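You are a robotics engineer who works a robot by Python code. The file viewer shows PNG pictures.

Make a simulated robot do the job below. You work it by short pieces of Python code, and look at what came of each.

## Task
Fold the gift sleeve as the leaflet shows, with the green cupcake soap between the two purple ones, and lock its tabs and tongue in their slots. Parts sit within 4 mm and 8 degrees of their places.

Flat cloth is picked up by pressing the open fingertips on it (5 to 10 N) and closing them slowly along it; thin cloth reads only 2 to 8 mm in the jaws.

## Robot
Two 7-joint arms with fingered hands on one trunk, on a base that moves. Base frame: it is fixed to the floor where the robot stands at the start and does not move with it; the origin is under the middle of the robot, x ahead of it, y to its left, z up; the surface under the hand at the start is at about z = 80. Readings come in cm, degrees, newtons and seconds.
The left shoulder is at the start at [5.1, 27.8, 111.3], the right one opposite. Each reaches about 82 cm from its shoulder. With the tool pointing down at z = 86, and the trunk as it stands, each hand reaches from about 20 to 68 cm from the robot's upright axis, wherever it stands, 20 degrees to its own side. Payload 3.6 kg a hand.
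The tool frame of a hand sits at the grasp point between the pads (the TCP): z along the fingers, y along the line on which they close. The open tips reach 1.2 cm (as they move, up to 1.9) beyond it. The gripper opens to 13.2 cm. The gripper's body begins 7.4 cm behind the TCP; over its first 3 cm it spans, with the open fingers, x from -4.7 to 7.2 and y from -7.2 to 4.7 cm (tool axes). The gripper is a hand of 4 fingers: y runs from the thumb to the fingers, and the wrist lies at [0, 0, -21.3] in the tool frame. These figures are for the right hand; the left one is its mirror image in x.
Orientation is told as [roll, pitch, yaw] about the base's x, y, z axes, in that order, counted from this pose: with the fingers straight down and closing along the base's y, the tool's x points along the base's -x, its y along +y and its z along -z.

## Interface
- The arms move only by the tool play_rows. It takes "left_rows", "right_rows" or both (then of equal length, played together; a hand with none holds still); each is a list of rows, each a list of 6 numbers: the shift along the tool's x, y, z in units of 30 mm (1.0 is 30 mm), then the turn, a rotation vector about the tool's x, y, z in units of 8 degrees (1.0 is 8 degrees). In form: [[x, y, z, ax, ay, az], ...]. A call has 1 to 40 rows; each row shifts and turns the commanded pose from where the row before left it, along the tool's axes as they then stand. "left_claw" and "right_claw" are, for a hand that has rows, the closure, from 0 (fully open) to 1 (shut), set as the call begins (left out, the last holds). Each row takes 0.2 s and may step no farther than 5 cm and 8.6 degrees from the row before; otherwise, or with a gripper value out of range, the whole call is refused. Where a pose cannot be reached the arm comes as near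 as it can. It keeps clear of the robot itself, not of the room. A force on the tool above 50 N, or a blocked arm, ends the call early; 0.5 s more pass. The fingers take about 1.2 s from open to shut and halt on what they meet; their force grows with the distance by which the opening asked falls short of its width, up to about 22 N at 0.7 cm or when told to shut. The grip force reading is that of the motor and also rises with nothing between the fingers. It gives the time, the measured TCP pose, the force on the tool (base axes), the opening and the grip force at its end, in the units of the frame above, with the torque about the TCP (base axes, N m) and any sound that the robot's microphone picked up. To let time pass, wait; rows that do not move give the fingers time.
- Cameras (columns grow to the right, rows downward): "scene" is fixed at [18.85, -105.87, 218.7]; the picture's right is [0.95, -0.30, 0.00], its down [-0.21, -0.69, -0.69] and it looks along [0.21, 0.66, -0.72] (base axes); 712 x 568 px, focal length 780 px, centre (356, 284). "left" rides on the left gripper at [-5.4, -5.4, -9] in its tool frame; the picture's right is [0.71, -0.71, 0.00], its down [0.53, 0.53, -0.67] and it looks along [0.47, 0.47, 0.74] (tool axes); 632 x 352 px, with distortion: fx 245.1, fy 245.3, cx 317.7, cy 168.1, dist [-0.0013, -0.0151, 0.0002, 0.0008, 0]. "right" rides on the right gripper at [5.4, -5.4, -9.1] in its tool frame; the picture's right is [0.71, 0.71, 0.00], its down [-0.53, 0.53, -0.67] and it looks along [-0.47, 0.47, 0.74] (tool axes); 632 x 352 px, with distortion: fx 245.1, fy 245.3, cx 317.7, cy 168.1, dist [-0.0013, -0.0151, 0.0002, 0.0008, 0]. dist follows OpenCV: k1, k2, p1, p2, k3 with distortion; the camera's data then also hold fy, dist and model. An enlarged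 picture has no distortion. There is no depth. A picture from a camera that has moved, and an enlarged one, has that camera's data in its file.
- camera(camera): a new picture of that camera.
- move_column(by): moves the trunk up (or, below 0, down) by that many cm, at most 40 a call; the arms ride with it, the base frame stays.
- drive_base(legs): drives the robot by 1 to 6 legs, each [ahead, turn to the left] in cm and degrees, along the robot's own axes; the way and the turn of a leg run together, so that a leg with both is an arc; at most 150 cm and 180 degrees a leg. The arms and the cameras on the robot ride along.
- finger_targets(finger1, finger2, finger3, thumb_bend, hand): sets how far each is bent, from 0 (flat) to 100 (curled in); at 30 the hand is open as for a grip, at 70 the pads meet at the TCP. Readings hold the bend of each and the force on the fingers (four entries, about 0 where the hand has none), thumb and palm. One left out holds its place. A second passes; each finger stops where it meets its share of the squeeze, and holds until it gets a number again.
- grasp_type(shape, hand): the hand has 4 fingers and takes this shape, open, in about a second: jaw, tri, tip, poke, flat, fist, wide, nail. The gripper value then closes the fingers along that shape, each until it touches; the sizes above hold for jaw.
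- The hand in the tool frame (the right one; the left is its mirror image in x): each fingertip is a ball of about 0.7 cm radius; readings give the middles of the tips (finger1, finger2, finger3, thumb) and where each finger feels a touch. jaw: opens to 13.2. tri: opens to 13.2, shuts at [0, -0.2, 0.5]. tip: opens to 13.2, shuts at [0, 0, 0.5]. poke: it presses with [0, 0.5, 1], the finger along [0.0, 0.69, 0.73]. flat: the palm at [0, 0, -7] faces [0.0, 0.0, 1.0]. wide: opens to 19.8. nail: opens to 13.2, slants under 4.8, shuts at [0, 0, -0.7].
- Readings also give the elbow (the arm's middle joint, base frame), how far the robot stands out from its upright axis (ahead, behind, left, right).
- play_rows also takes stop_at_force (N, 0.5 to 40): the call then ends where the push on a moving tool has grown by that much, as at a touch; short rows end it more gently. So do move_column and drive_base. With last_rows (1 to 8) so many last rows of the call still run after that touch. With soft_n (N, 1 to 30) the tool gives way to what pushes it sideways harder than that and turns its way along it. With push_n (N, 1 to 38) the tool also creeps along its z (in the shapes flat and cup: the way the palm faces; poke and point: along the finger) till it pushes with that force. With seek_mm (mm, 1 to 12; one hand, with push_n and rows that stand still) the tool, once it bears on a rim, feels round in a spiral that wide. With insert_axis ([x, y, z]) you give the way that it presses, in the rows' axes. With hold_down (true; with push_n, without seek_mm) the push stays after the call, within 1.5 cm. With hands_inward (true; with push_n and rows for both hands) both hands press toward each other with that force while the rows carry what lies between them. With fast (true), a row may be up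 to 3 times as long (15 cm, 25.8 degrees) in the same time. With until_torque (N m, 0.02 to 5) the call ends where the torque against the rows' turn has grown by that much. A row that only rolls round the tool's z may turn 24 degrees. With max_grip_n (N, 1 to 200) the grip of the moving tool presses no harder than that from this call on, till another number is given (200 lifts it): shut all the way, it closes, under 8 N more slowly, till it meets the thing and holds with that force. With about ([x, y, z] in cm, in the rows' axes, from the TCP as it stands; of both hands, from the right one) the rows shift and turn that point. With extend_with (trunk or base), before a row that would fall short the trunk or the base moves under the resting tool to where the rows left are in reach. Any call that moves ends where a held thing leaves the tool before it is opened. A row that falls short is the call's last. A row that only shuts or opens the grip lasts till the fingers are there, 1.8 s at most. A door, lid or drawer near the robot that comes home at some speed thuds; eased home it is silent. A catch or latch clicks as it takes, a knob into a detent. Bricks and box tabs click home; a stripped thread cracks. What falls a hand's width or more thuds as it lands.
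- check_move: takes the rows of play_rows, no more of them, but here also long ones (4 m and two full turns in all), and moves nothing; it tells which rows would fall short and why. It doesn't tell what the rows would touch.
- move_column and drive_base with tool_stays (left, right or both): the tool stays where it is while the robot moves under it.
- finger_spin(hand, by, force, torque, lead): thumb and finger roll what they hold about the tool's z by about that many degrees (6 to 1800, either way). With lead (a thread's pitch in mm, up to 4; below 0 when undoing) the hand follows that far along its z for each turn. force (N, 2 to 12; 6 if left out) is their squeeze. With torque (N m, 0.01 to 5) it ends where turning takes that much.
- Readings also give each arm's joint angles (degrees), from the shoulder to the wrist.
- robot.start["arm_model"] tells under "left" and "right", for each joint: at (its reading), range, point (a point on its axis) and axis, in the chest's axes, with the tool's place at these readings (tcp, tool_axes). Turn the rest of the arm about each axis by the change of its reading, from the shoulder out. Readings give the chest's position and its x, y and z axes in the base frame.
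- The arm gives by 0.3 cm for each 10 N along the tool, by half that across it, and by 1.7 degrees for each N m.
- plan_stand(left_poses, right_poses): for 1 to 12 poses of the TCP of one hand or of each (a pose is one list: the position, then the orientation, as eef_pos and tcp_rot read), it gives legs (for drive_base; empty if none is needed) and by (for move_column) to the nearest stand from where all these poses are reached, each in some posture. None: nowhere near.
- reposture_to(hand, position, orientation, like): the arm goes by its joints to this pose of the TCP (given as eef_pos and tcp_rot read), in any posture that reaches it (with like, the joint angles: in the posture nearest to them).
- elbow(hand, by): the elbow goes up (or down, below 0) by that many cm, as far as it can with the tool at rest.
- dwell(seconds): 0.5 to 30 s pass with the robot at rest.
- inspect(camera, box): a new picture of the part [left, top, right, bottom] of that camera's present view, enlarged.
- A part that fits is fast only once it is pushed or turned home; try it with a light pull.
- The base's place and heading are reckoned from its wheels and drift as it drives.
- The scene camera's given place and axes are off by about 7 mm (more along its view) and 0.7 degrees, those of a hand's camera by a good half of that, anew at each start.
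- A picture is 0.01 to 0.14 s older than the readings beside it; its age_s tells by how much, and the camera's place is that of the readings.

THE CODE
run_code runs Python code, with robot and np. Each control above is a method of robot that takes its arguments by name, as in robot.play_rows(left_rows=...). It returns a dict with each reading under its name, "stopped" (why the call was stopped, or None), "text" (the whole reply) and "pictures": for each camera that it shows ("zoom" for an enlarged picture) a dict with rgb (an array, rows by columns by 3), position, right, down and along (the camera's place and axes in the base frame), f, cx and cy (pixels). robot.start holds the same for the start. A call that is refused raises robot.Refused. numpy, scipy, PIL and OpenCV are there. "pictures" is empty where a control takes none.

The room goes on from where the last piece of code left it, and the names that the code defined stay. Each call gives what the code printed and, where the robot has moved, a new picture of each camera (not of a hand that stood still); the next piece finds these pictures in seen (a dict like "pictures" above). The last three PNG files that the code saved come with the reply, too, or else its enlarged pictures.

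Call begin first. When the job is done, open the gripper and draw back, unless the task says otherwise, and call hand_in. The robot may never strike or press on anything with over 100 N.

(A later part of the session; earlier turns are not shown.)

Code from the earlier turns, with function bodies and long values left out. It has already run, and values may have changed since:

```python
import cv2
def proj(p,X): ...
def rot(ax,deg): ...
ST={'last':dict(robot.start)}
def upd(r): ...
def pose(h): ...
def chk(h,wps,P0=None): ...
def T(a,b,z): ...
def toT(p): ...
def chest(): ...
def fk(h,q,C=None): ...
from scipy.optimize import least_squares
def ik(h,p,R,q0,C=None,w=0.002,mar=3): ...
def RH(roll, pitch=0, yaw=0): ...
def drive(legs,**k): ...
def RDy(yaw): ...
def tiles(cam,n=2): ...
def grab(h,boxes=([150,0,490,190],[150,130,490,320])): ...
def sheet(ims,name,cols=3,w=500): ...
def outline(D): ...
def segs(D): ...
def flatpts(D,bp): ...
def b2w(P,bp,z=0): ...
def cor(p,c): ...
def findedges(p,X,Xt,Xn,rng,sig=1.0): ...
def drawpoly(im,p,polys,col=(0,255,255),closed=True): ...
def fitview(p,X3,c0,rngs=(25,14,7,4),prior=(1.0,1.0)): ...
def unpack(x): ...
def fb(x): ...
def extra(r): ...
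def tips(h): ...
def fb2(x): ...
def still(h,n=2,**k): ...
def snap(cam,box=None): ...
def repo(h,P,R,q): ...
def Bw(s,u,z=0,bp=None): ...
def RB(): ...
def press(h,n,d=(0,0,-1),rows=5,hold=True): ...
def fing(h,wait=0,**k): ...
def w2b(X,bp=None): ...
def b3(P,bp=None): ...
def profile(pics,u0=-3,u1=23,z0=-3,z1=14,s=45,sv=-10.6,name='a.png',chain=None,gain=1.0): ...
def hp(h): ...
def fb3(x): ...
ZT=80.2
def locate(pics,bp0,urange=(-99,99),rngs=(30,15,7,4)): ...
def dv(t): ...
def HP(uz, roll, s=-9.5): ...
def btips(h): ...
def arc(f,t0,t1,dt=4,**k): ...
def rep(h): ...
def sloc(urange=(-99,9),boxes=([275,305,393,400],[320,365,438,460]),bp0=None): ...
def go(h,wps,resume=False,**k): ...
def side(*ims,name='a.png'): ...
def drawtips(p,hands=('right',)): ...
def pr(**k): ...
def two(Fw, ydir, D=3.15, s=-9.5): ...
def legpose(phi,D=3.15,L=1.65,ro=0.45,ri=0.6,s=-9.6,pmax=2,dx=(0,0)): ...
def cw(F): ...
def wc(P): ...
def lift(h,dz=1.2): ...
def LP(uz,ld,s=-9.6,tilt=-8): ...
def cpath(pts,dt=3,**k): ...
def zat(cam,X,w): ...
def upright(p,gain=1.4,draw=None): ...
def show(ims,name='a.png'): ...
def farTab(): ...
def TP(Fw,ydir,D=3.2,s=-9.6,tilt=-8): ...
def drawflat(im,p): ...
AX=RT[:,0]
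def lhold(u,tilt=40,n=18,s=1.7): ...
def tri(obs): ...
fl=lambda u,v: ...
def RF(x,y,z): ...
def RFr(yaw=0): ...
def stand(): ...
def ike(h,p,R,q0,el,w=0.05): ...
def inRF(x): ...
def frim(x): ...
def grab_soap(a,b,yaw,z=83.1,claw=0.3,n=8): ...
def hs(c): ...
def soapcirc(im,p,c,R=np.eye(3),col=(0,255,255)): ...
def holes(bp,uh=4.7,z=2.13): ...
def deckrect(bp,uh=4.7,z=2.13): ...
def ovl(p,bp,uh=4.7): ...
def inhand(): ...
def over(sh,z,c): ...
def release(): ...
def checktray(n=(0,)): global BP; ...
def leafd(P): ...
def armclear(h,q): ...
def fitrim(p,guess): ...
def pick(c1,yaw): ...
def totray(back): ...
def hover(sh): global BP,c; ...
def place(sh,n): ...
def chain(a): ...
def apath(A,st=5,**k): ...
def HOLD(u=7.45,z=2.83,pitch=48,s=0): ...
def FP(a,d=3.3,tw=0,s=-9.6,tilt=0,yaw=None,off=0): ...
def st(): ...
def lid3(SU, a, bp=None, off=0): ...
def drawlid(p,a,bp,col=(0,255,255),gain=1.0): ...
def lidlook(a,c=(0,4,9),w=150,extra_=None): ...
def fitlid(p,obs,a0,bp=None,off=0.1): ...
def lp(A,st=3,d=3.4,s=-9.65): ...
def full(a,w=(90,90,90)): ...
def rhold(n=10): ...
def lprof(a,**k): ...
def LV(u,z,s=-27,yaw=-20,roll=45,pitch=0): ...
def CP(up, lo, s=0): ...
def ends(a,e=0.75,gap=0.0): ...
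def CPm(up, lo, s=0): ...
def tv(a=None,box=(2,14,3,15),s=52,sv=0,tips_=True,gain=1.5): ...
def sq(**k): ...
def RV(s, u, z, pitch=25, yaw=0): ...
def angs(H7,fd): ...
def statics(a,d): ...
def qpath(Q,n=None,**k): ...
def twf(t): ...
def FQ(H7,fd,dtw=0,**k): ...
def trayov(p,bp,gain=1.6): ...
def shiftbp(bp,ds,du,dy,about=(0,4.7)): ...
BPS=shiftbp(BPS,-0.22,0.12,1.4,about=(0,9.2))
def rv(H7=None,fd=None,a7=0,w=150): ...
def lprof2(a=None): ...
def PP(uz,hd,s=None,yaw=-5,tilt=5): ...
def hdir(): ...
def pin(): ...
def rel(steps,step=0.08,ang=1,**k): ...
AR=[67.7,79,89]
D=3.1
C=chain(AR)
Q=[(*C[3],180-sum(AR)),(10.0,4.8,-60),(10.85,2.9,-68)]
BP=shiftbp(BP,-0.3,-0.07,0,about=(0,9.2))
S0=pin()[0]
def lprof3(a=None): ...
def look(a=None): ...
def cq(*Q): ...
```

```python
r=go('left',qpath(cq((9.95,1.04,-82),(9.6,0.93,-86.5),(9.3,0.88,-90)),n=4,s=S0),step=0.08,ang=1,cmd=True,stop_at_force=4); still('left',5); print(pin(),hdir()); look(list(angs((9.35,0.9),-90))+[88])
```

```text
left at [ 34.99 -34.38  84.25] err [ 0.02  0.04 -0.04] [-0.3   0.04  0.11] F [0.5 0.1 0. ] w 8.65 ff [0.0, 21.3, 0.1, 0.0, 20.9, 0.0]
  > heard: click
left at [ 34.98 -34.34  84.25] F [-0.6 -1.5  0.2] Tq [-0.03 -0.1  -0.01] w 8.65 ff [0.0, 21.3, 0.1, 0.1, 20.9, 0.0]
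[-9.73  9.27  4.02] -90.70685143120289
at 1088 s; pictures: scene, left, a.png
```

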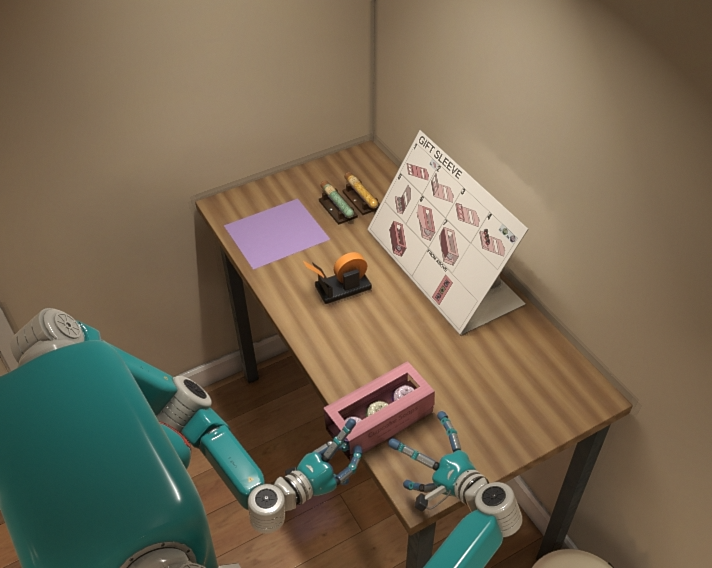

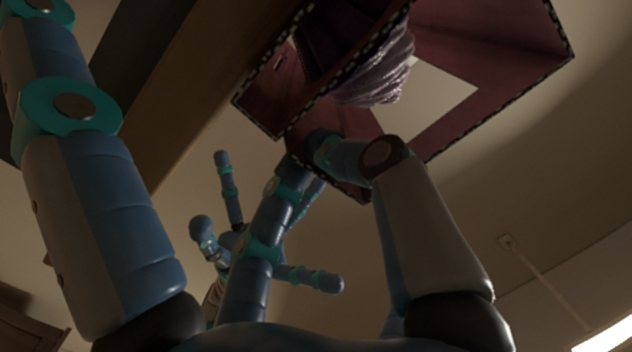

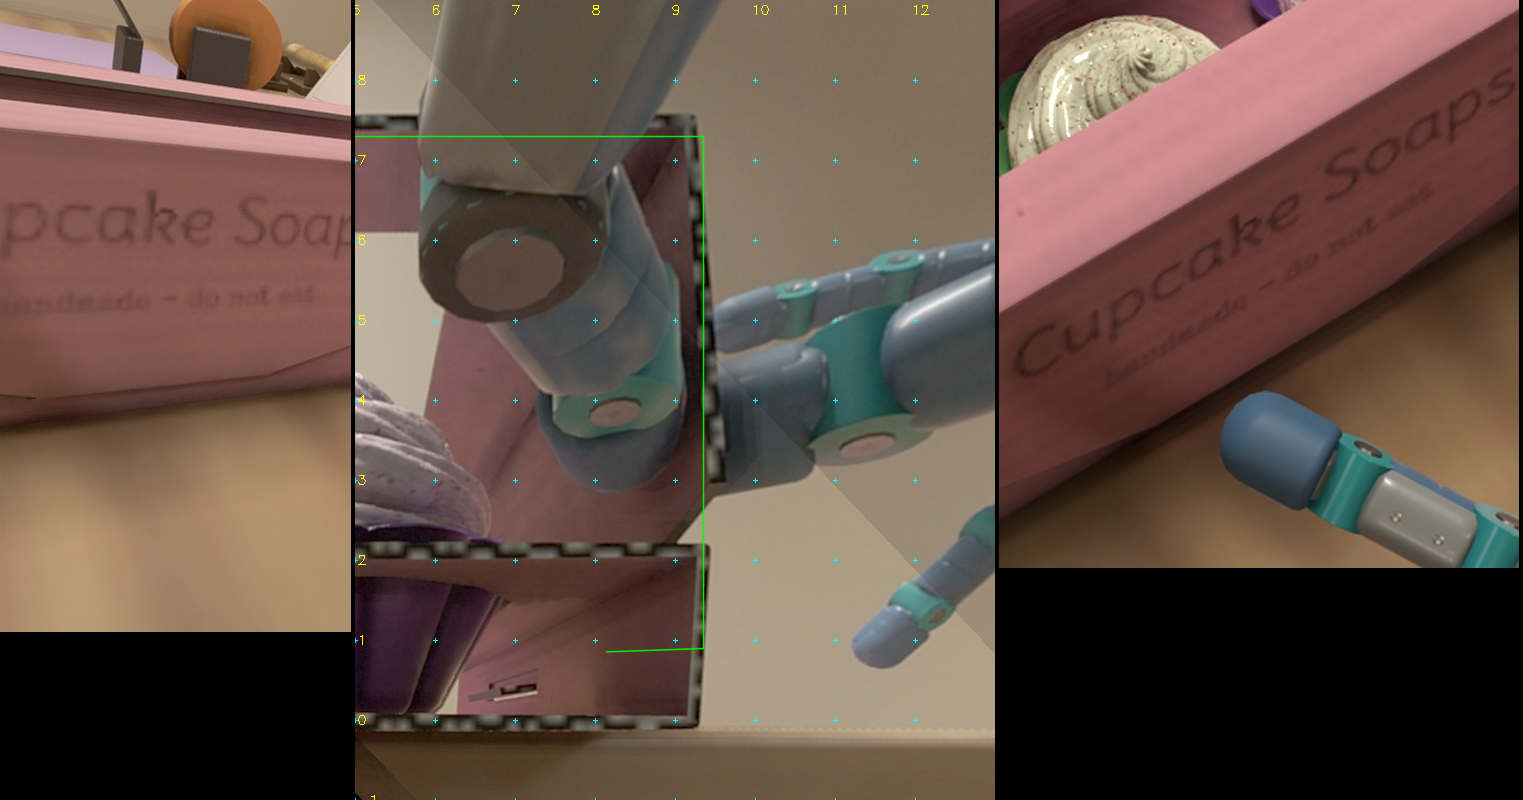

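```python
r=rel([(0.12,-0.02,-7)],step=0.04,ang=0.8,stop_at_force=4); look(list(angs((9.35,0.9),-90))+[88])
```

```text
left at [ 34.92 -34.49  84.19] F [ 0.1 -0.2  0.2] Tq [-0.07 -0.05  0.01] w 8.65 ff [0.1, 22.2, 0.0, 0.0, 21.8, 0.1]
[-9.81  9.41  3.97] -97.6
at 1092 s; pictures: scene, left, a.png
```

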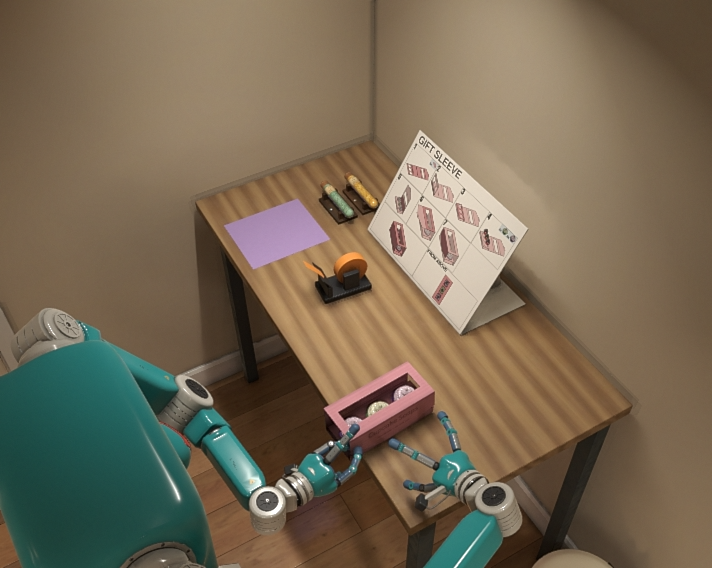

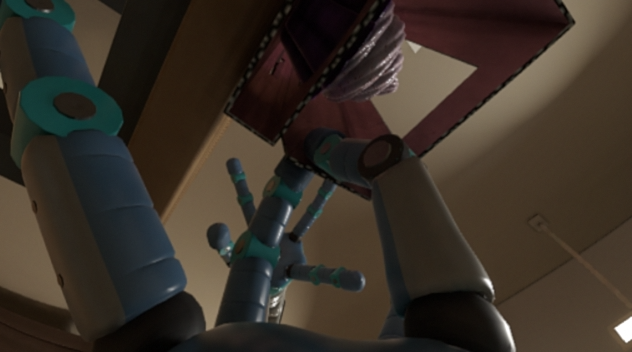

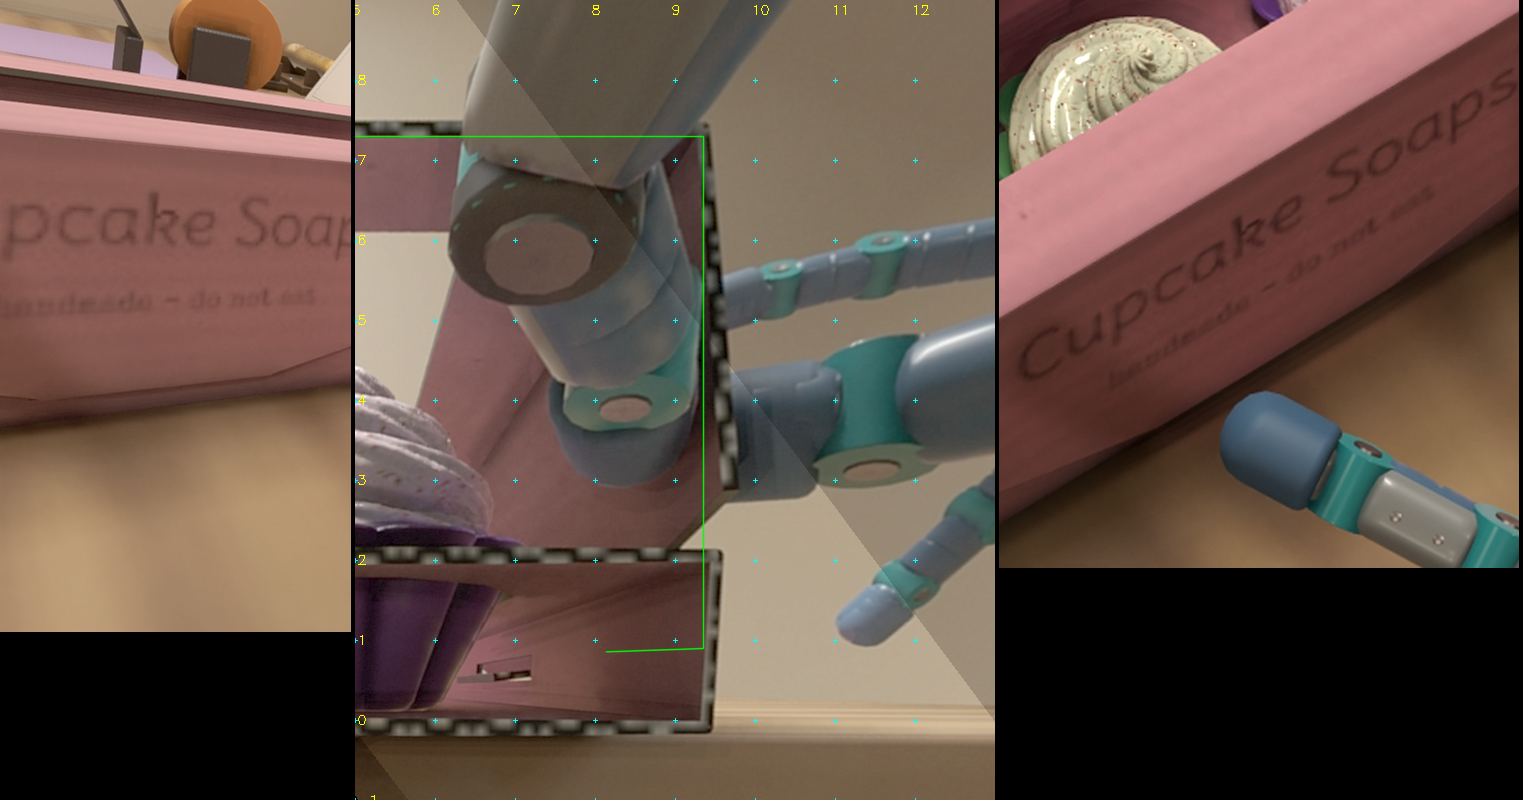

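```python
r=rel([(0.0,0.1,7)],step=0.05,ang=1)
r=fing('left',wait=0.6,finger2=63,thumb_bend=65)
p_,R_=pose('left'); r=go('left',[(p_+RB()@T(-5,0,0),R_)],step=0.5,resume=True,stop_at_force=3)
r=go('left',[LV(7.0,1.5,yaw=-26,s=-25)],step=2,ang=7); r=upd(robot.grasp_type(shape='tip',hand='left')); upd(robot.dwell(seconds=.7))
pz=[zat('left',b3([-10.6,7,1.5]),110),zat('left',b3([-10.6,2,1.5]),110),zat('left',b3([-10.6,4.6,4]),300)]
show([profile(pz,u0=-1.5,u1=11,z0=-1,z1=8.5,s=100,chain=chain((90,90,90,90)),gain=1.7,name=None)])
```

```text
left at [ 34.89 -34.55  84.33] F [0.7 0.4 0.1] Tq [ 0.01 -0.05 -0.01] w 8.65 ff [0.0, 21.0, 0.0, 0.0, 21.1, 0.1]
[-9.85  9.46  4.1 ] -90.9
left tips [[-9.96, 0.07, -1.29], [-0.04, 1.76, 0.47], [9.96, -0.04, -1.28], [0.02, -1.49, 0.49]] bend [0.0, 63.0, 0.0, 65.0] ff [0.1, 0.1, 0.0, 0.0, 0.0, 0.0]
left at [ 29.9  -35.13  84.36] err [ 0.   -0.05  0.03] [-0.   0.1 -0.1] F [ 0.1  0.7 -1.1] w 8.7 ff [0.0, 0.1, 0.0, 0.0, 0.0, 0.0]
left at [ 30.84 -29.34  81.56] err [-0.11  0.12 -0.14] [-0.02 -0.07 -0.18] F [-0.5 -0.4  0.4] w 8.7 ff [0.1, 0.0, 0.0, 0.0, 0.0, 0.1]
at 1106 s; pictures: scene, left, a.png
```

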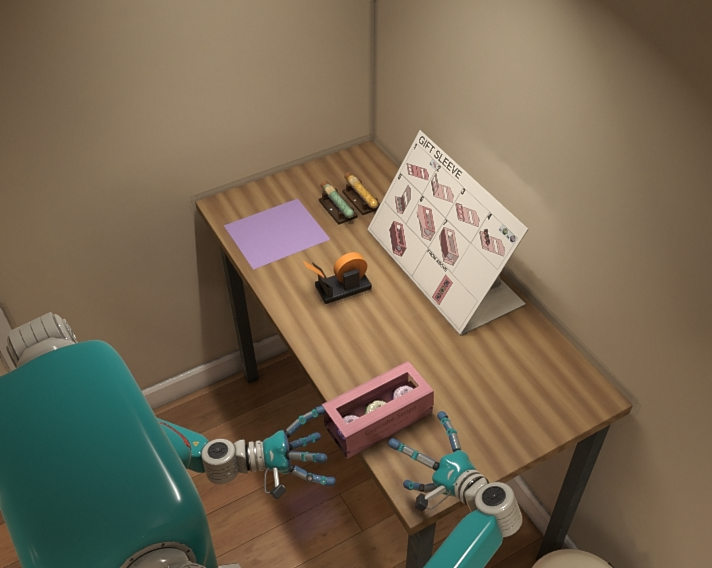

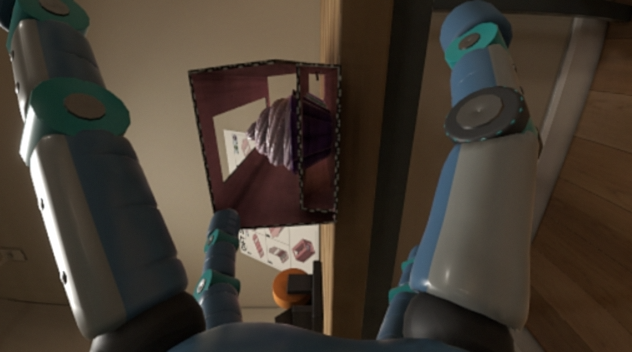

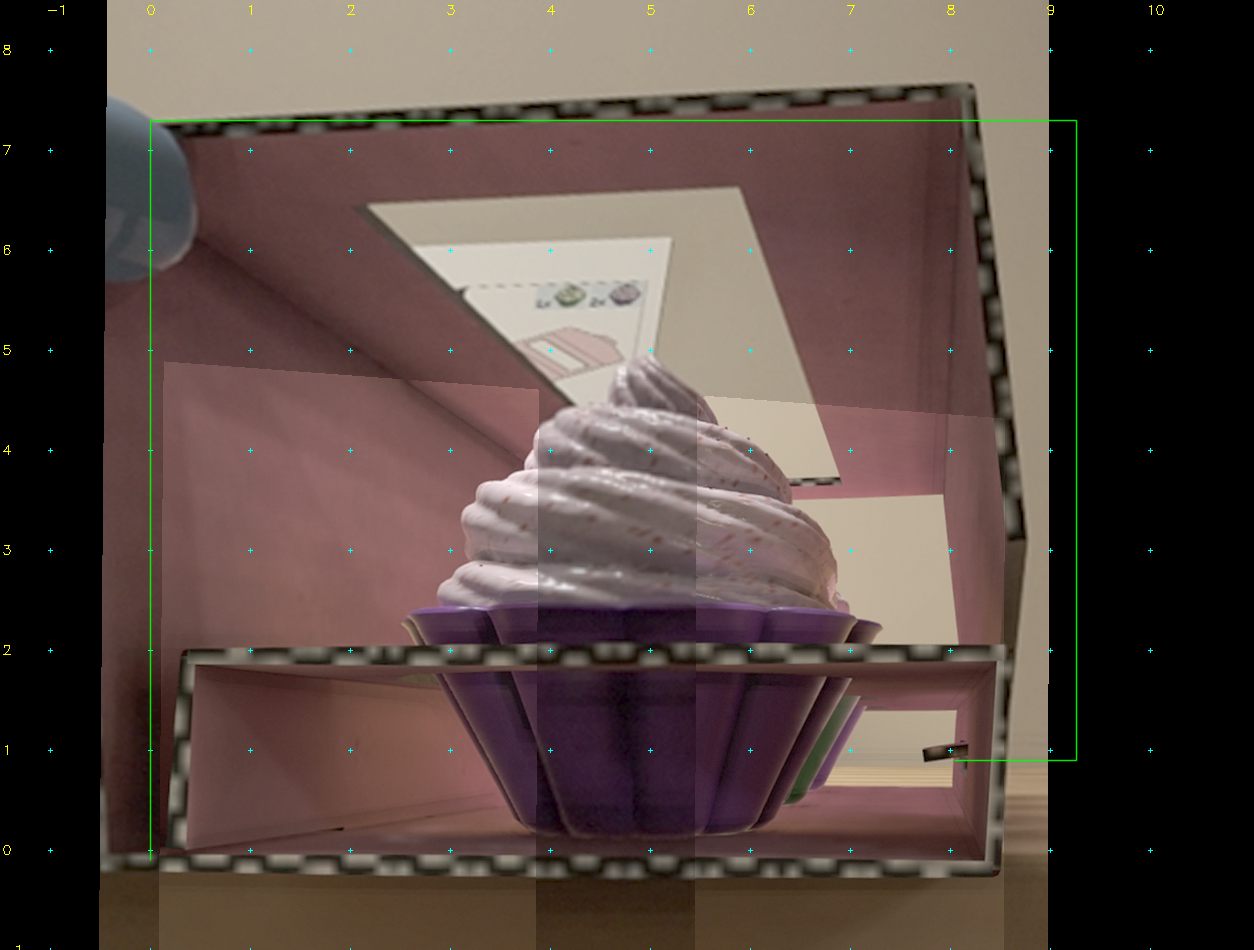

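```python
pS=zat('scene',b3([0,5,4]),130); pR=snap('right',[200,0,440,200])
def boxov(p,bp,a=(86,91,86,88),gain=1.6):
    im=trayov(p,bp,gain); half=[(10.6,0),(10.6,7.4),(10.6,16.66),(10.6,21.06),(3.0,23.06)]
    drawpoly(im,p,[lid3(half+[(-s,d) for s,d in half[::-1]],a,bp),lid3([(8.8,9.71),(8.8,14.17),(-8.8,14.17),(-8.8,9.71)],a,bp)],(255,255,0)); return im
show([boxov(pS,BPS),boxov(pR,BP)],'a.png')
show([(255*(pS['rgb']/255.)**(1/1.6)).astype(np.uint8),(255*(pR['rgb']/255.)**(1/1.6)).astype(np.uint8)],'b.png')
print(w2b(pz[0]['position']))
```

```text
[-24.17   6.84   1.1 ]
at 1106 s; pictures: a.png, b.png
```

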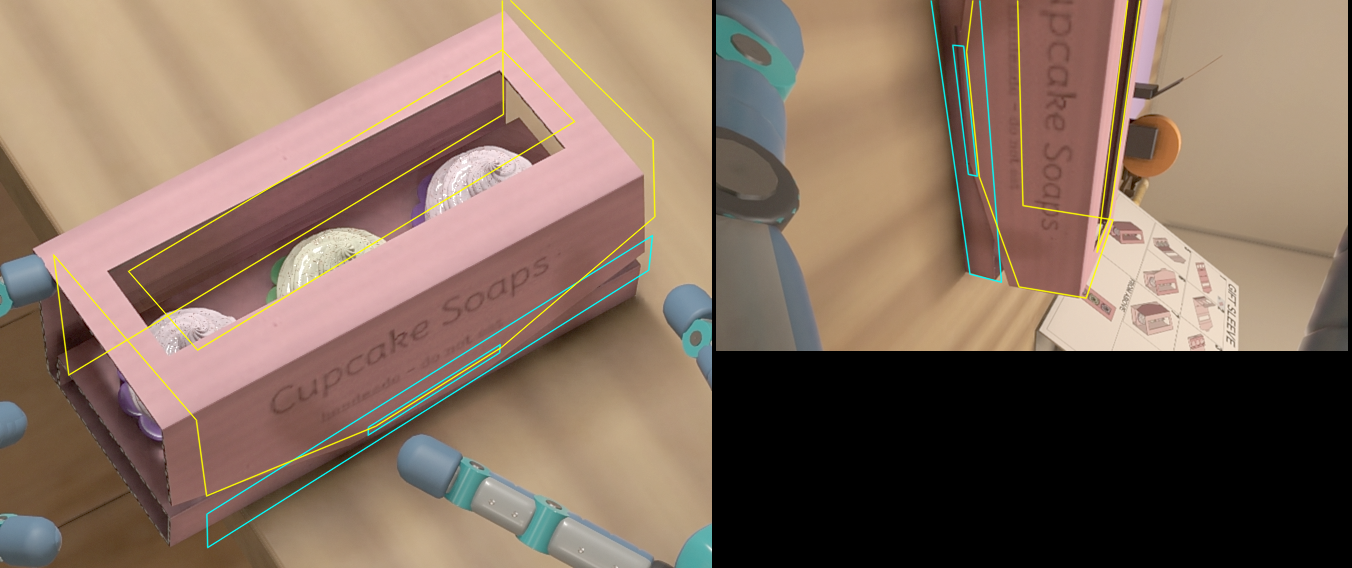

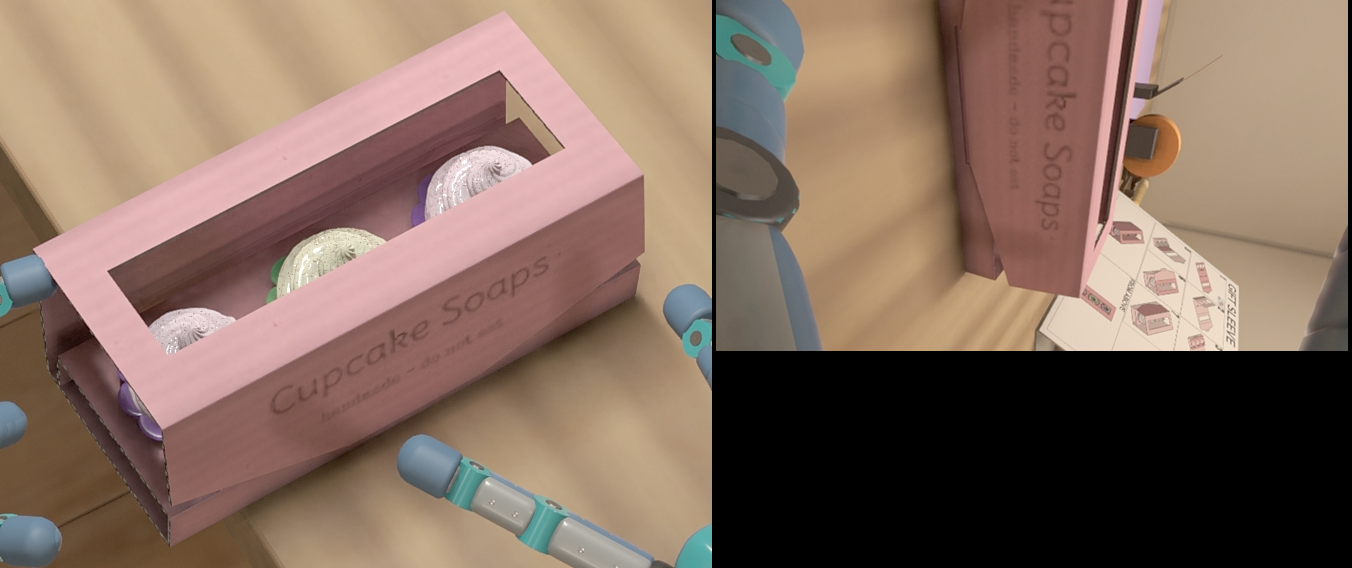

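```python
def fitbox(p,tr,ld,bp0,a0=(86,91,86)):
    def f(v):
        bp=np.array([v[0],v[1],ZT,v[2]]); a=v[3:6]
        return np.r_[(proj(p,b3([t[0] for t in tr],bp))-np.array([t[1] for t in tr])).ravel(),(proj(p,lid3([t[0] for t in ld],a,bp,0.1))-np.array([t[1] for t in ld])).ravel(),0.2*(a-np.array(a0))]
    s=least_squares(f,np.r_[bp0[0],bp0[1],bp0[3],a0]); v=s.x; print(v.round(2),'rms',np.sqrt(np.mean(s.fun**2)).round(2)); return np.array([v[0],v[1],ZT,v[2]]),v[3:6]
B2,a2=fitbox(pS,[((-10.6,9.15,-0.2),(172,545)),((10.6,9.15,-0.2),(637,295))],[((10.6,7.41),(503,11)),((-10.6,7.41),(34,247)),((-10.6,16.65),(163,425)),((10.6,16.65),(643,172)),((8.8,9.71),(501,71)),((-8.8,9.71),(107,271)),((8.8,14.17),(565,147)),((10.6,21.06),(644,251)),((-10.6,21.06),(173,503))],BPS)
BPS=B2; BP=BPS+np.array([-0.55,-0.5,0,0.2])
pz=[zat('left',b3([-10.6,4.6,4]),330)]
show([profile(pz,u0=-1.5,u1=11,z0=-1,z1=8.5,s=70,chain=chain((90,90,90,90)),gain=1.7,name=None),boxov(pR,BP,list(a2)+[88])])
```

```text
[ 44.43 -23.46   1.74  86.67  92.4   85.2 ] rms 1.04
at 1106 s; pictures: a.png
```

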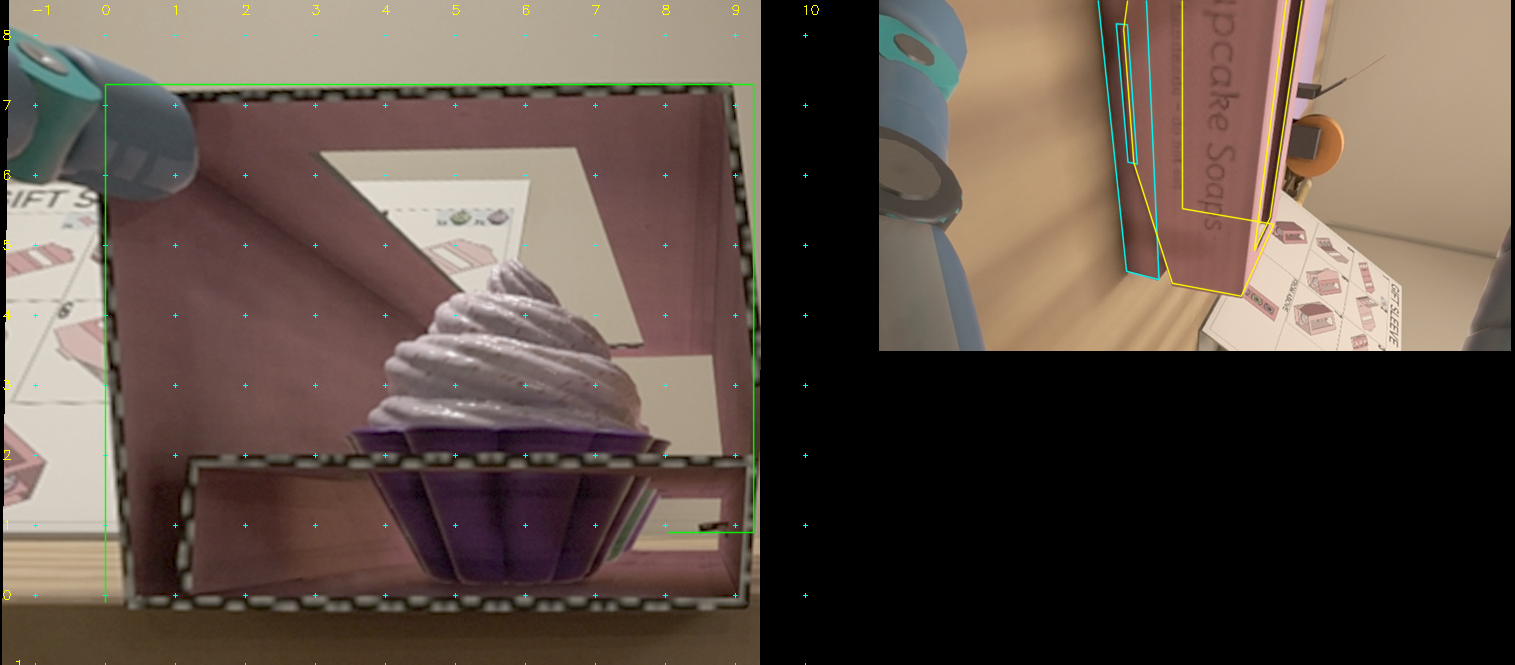

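```python
BP=shiftbp(BP,0.45,0.03,0,about=(0,4.6))
def CL(s,u=4.7,z=3.55,roll=85):
    R=RB()@RH(roll); return (b3([s,u,z])-R@np.array([0,0,0.5]),R)
p_,R_=pose('left'); W=[(p_+RB()@T(-2,0,0),R_),CL(-15),CL(-12.5)]
r=chk('left',W+[CL(-8.6)])
r=go('left',W,step=1.5,ang=6,stop_at_force=4); r=still('left',4,left_claw=0.1)
r=go('left',[CL(-8.6)],step=0.5,stop_at_force=2.5,cmd=True); upd(robot.dwell(seconds=.5)); print(btips('left'))
def lp4(): return profile(hp('left'),u0=-2,u1=12,z0=-1,z1=9,s=62,chain=chain((90,90,90,90)),gain=1.7,name=None)
show([lp4(),zat('scene',b3([-8,5,4]),80)['rgb']])
```

```text
every row is in reach
left fingertips at the last pose, as now bent (base frame): [[40.0, -21.7, 93.5], [39.4, -13.6, 84.4], [39.6, -20.1, 74.2], [43.1, -27.6, 83.2]]
left at [ 31.48 -29.11  83.93] err [-0.01  0.01  0.18] [-0.3  -0.    0.16] F [ 0.3  0.1 -0.6] w 13.14 ff [0.0, 0.1, 0.1, 0.1, 0.1, 0.1]
left at [ 31.45 -29.12  83.94] F [-0.2 -0.7  0.4] Tq [-0.01  0.01  0.01] w 11.85 ff [0.0, 0.2, 0.1, 0.1, 0.0, 0.0]
left at [ 35.25 -28.9   83.89] err [-0.15  0.08  0.14] [-0.4   0.01  0.26] F [-0.4 -0.2 -0.5] w 11.87 ff [0.0, 0.0, 0.0, 0.1, 0.1, 0.0]
[[-10.01   5.34  12.96]
 [ -8.81  -1.98   4.28]
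 [ -9.84   3.86  -5.43]
 [ -8.77  11.23   3.24]]
at 1114 s; pictures: scene, left, a.png
```

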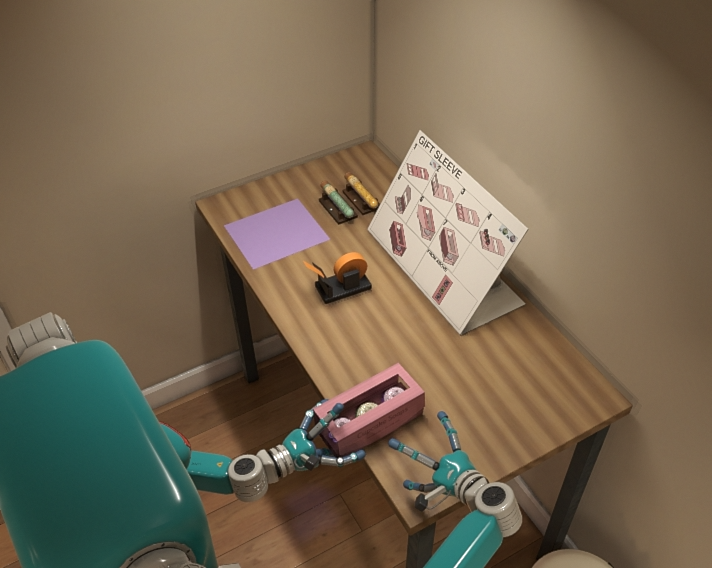

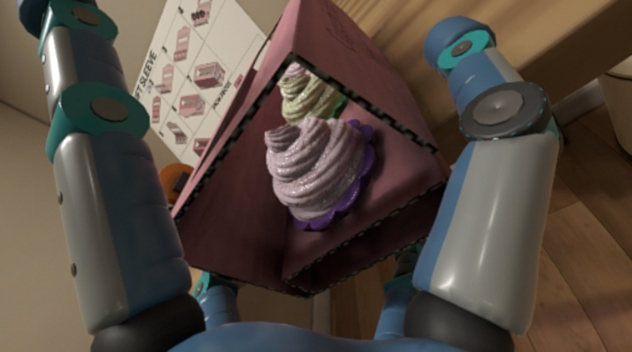

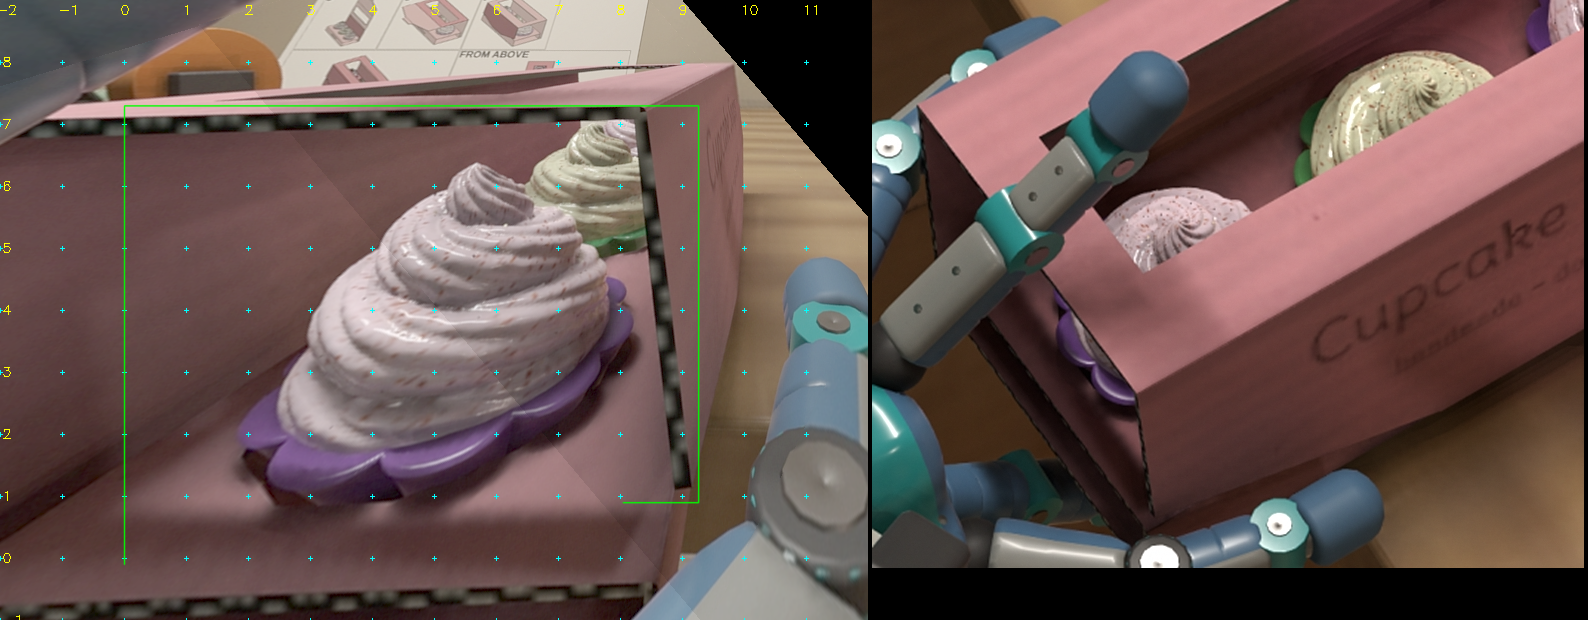

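```python
box=[295,345,445,465]
p1=snap('scene',box); upd(robot.dwell(seconds=1.5)); p2=snap('scene',box)
g=lambda p: cv2.cvtColor(p['rgb'],cv2.COLOR_RGB2GRAY).astype(np.float32)[60:420,250:640]
print('shift px',cv2.phaseCorrelate(g(p1),g(p2)), ST['last']['left_finger forces'])
pS=p2; show([(255*(pS['rgb']/255.)**(1/1.5)).astype(np.uint8),boxov(pS,shiftbp(BPS,-2,0,0))])
```

```text
shift px ((-0.0054931764759942325, 0.0048324453801456), 0.9880392699241638) [0.1, 0.0, 0.0, 0.0, 0.1, 0.1]
at 1115 s; pictures: scene, a.png
```

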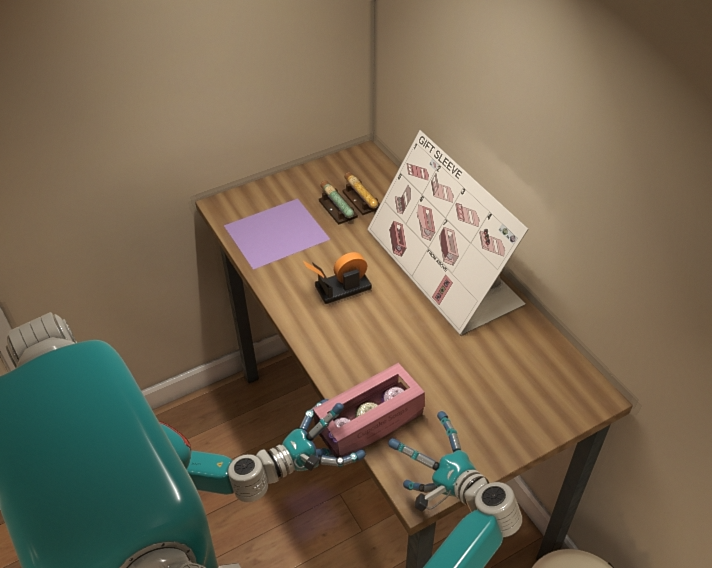

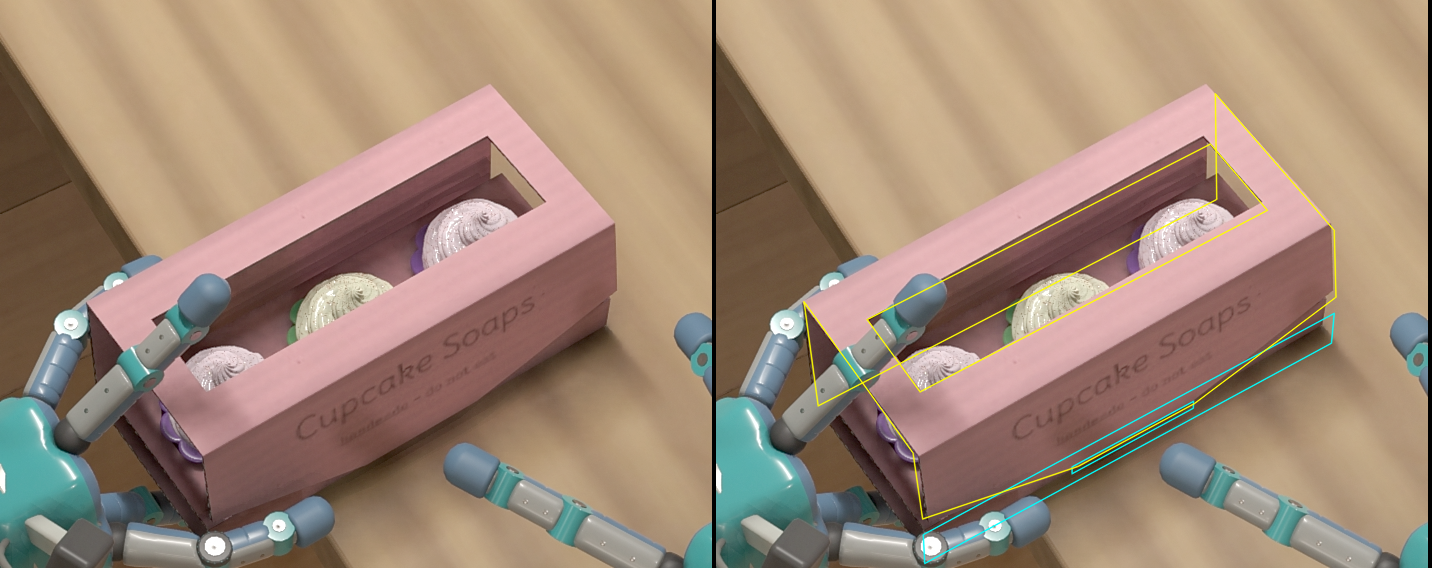

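```python
off=BP-BPS
B2,a2=fitbox(pS,[((10.6,9.15,-0.2),(608,325)),((10.6,9.28,2.1),(610,298))],[((10.6,7.41),(490,84)),((-10.6,7.41),(89,299)),((-10.6,16.65),(204,456)),((10.6,16.65),(613,222)),((8.8,9.71),(487,136)),((-8.8,9.71),(151,319)),((8.8,14.17),(546,203)),((10.6,21.06),(617,289)),((-10.6,21.06),(212,519))],shiftbp(BPS,-2,0,0),a0=(88,90,88))
BPS=B2; BP=BPS+off; print(BP,btips('left'))
r=go('left',[CL(-8.6)],step=0.4,stop_at_force=2.5); upd(robot.dwell(seconds=.5)); print(btips('left'))
show([lp4(),zat('scene',b3([-8,5,4]),80)['rgb']])
```

```text
[ 42.38 -22.96   3.5   88.09  91.56  85.67] rms 1.0
[ 42.28 -23.47  80.2    3.7 ] [[-8.16  5.67 12.95]
 [-6.69 -1.61  4.28]
 [-7.94  4.16 -5.44]
 [-7.13 11.59  3.22]]
left at [ 33.61 -28.89  83.77] err [ 0.11 -0.14  0.02] [-0.1  -0.01  0.2 ] F [-0.1  0.6  0.8] w 11.87 ff [0.0, 0.0, 0.0, 0.0, 0.0, 0.0]
[[-9.75  5.61 12.82]
 [-8.53 -1.74  4.17]
 [-9.57  4.04 -5.56]
 [-8.51 11.46  3.06]]
at 1117 s; pictures: scene, left, a.png
```

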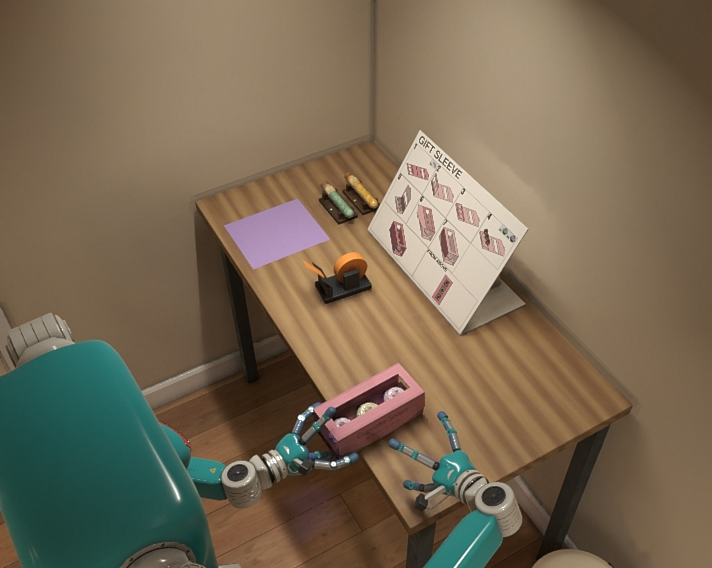

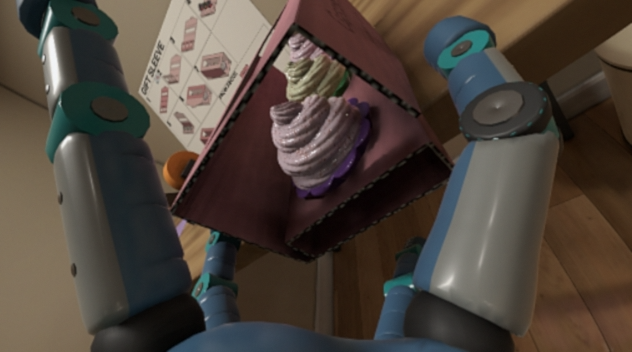

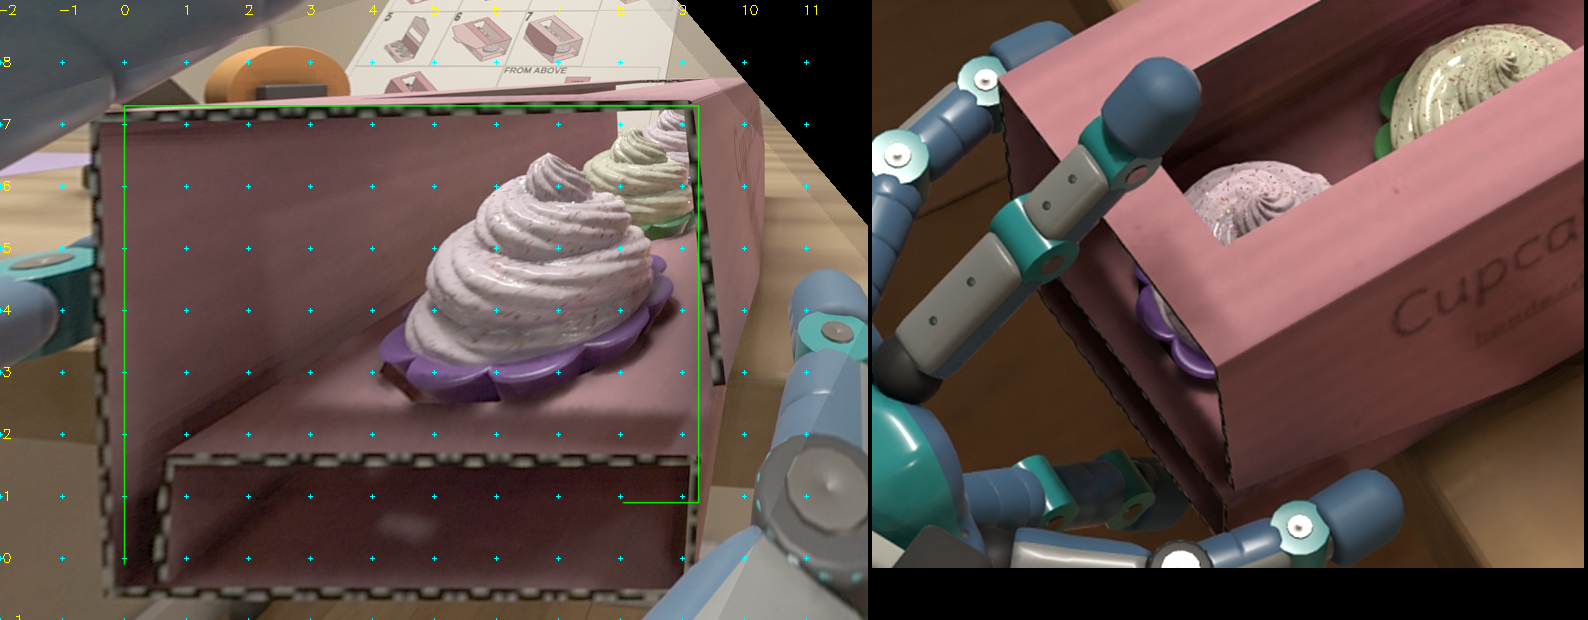

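```python
r=still('left',14,left_claw=0.42,max_grip_n=4); print(btips('left')[[1,3]])
a=lp4()
r=still('left',4); print(btips('left')[[1,3]])
show([a,zat('scene',b3([-4,5,4]),110)['rgb']])
```

```text
left at [ 33.63 -28.88  83.77] F [ 0.2 -0.9  0. ] Tq [-0.02 -0.02  0.03] w 9.17 ff [0.0, 4.2, 0.0, 0.0, 3.9, 0.1]
  > heard: click
[[-8.52 -0.26  4.04]
 [-8.41 10.52  2.99]]
left at [ 33.63 -28.88  83.77] F [ 0.1  0.1 -0.2] Tq [-0.04 -0.02  0.  ] w 9.17 ff [0.1, 4.3, 0.1, 0.0, 3.9, 0.1]
[[-8.52 -0.26  4.04]
 [-8.41 10.52  2.99]]
at 1122 s; pictures: scene, left, a.png
```

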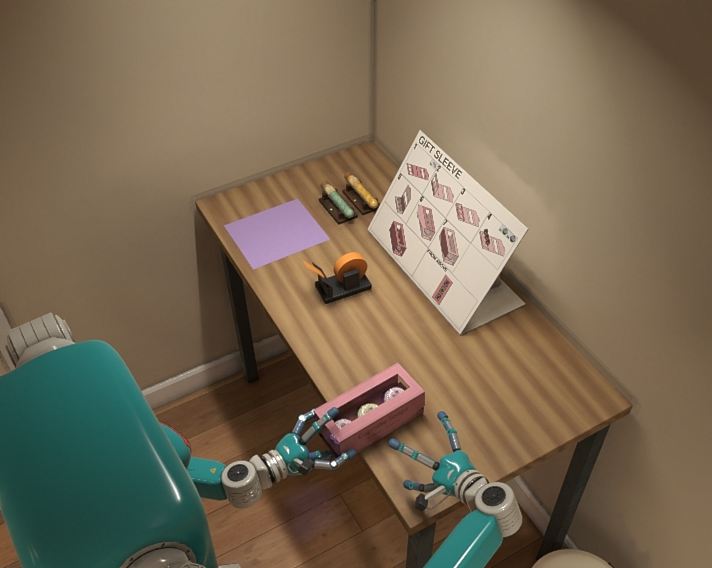

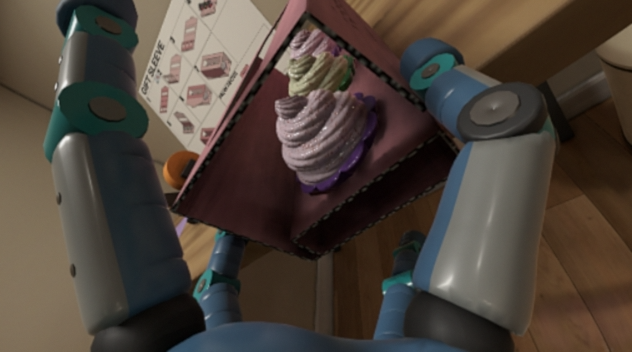

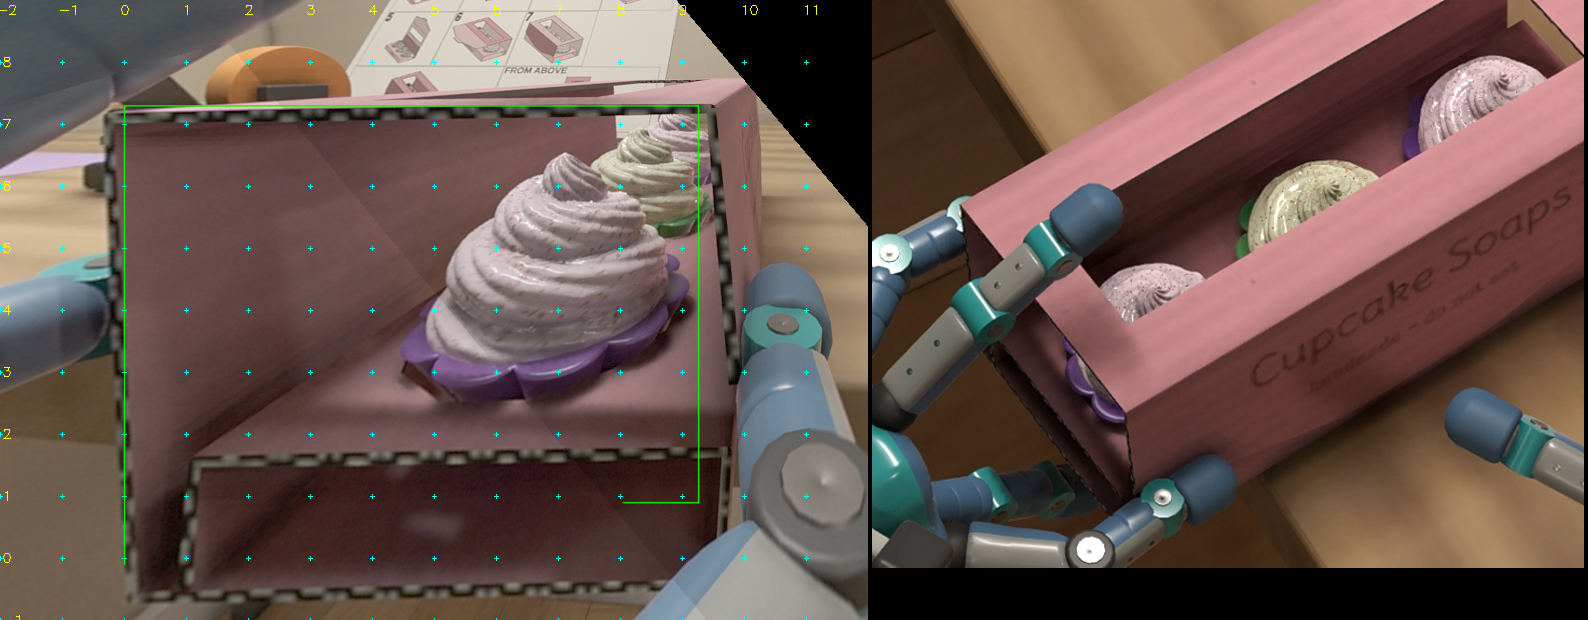

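```python
p_,R_=pose('left'); Rn=rot(RB()@AX,1.3)@R_
r=go('left',[(p_+T(0,0,0.03),Rn),(p_+RB()@T(2.8,0,0.03),Rn)],step=0.3,ang=1,stop_at_force=4); still('left',3)
BP=shiftbp(BP,2.8-0.3,0.35,-0.9,about=(-10.6,4.6)); BPS=shiftbp(BPS,2.8,0.35,-0.9,about=(-10.6,4.6))
r=still('left',10,left_claw=0.12); print(btips('left'))
p_,R_=pose('left'); r=go('left',[(p_+RB()@T(-8,0,0),R_)],step=0.8,resume=True,stop_at_force=3)
def LVs(u,z,s,yaw=-20,roll=45,pitch=0):
    P,R=LV(u,z,s,yaw,roll,pitch); t=w2b(P+np.array([[-9.6,0,-.8],[9.6,0,-.8],[0,7.3,.5],[0,-7.3,.5]])@R.T); print('front-most tip s',t[:,0].max().round(1)); return P,R
r=go('left',[LVs(5.5,3.0,-29.5,yaw=-24)],step=1.5,ang=6,stop_at_force=3); upd(robot.dwell(seconds=.7)); print(btips('left'))
def endview(gain=1.7):
    pz=[zat('left',b3([-10.6,4.6,3.6]),270),snap('left',[0,0,632,352])]
    return profile(pz,u0=-1.5,u1=11,z0=-1,z1=8.5,s=100,chain=chain((90,90,90,90)),gain=gain,name=None),pz[0]
im,pE=endview(); show([im]); print(w2b(pE['position']))
```

```text
left at [ 36.44 -28.52  83.72] err [ 0.01  0.18 -0.08] [-0.3  -0.09  0.1 ] F [-0.6  0.2 -0.3] w 9.11 ff [0.0, 4.2, 0.0, 0.1, 3.9, 0.1]
left at [ 36.43 -28.53  83.72] F [ 0.2  0.4 -0.2] Tq [-0.08 -0.01 -0.03] w 9.11 ff [0.0, 4.2, 0.0, 0.1, 3.8, 0.0]
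left at [ 36.43 -28.53  83.74] F [-0.1  0.   0.4] Tq [ 0.01 -0.01 -0.01] w 11.65 ff [0.1, 0.1, 0.0, 0.1, 0.0, 0.0]
[[-9.28  5.22 12.67]
 [-8.27 -2.15  4.22]
 [-9.54  3.35 -6.01]
 [-8.01 10.72  2.84]]
left at [ 28.52 -29.11  83.81] err [ 0.08 -0.19  0.07] [0. 0. 0.] F [ 0.1 -0.4  0.5] w 11.65 ff [0.0, 0.1, 0.1, 0.0, 0.0, 0.0]
front-most tip s -15.6
left at [ 26.76 -26.83  83.12] err [-0.07  0.06 -0.08] [ 0.  0. -0.] F [-0.1 -0.4 -0.3] w 11.65 ff [0.0, 0.1, 0.0, 0.1, 0.0, 0.0]
[[-21.39   7.63   9.43]
 [-15.85  -1.98   7.48]
 [-16.24  -4.54  -3.91]
 [-19.58   6.37  -1.69]]
[-28.84   5.15   2.59]
at 1135 s; pictures: scene, left, a.png
```

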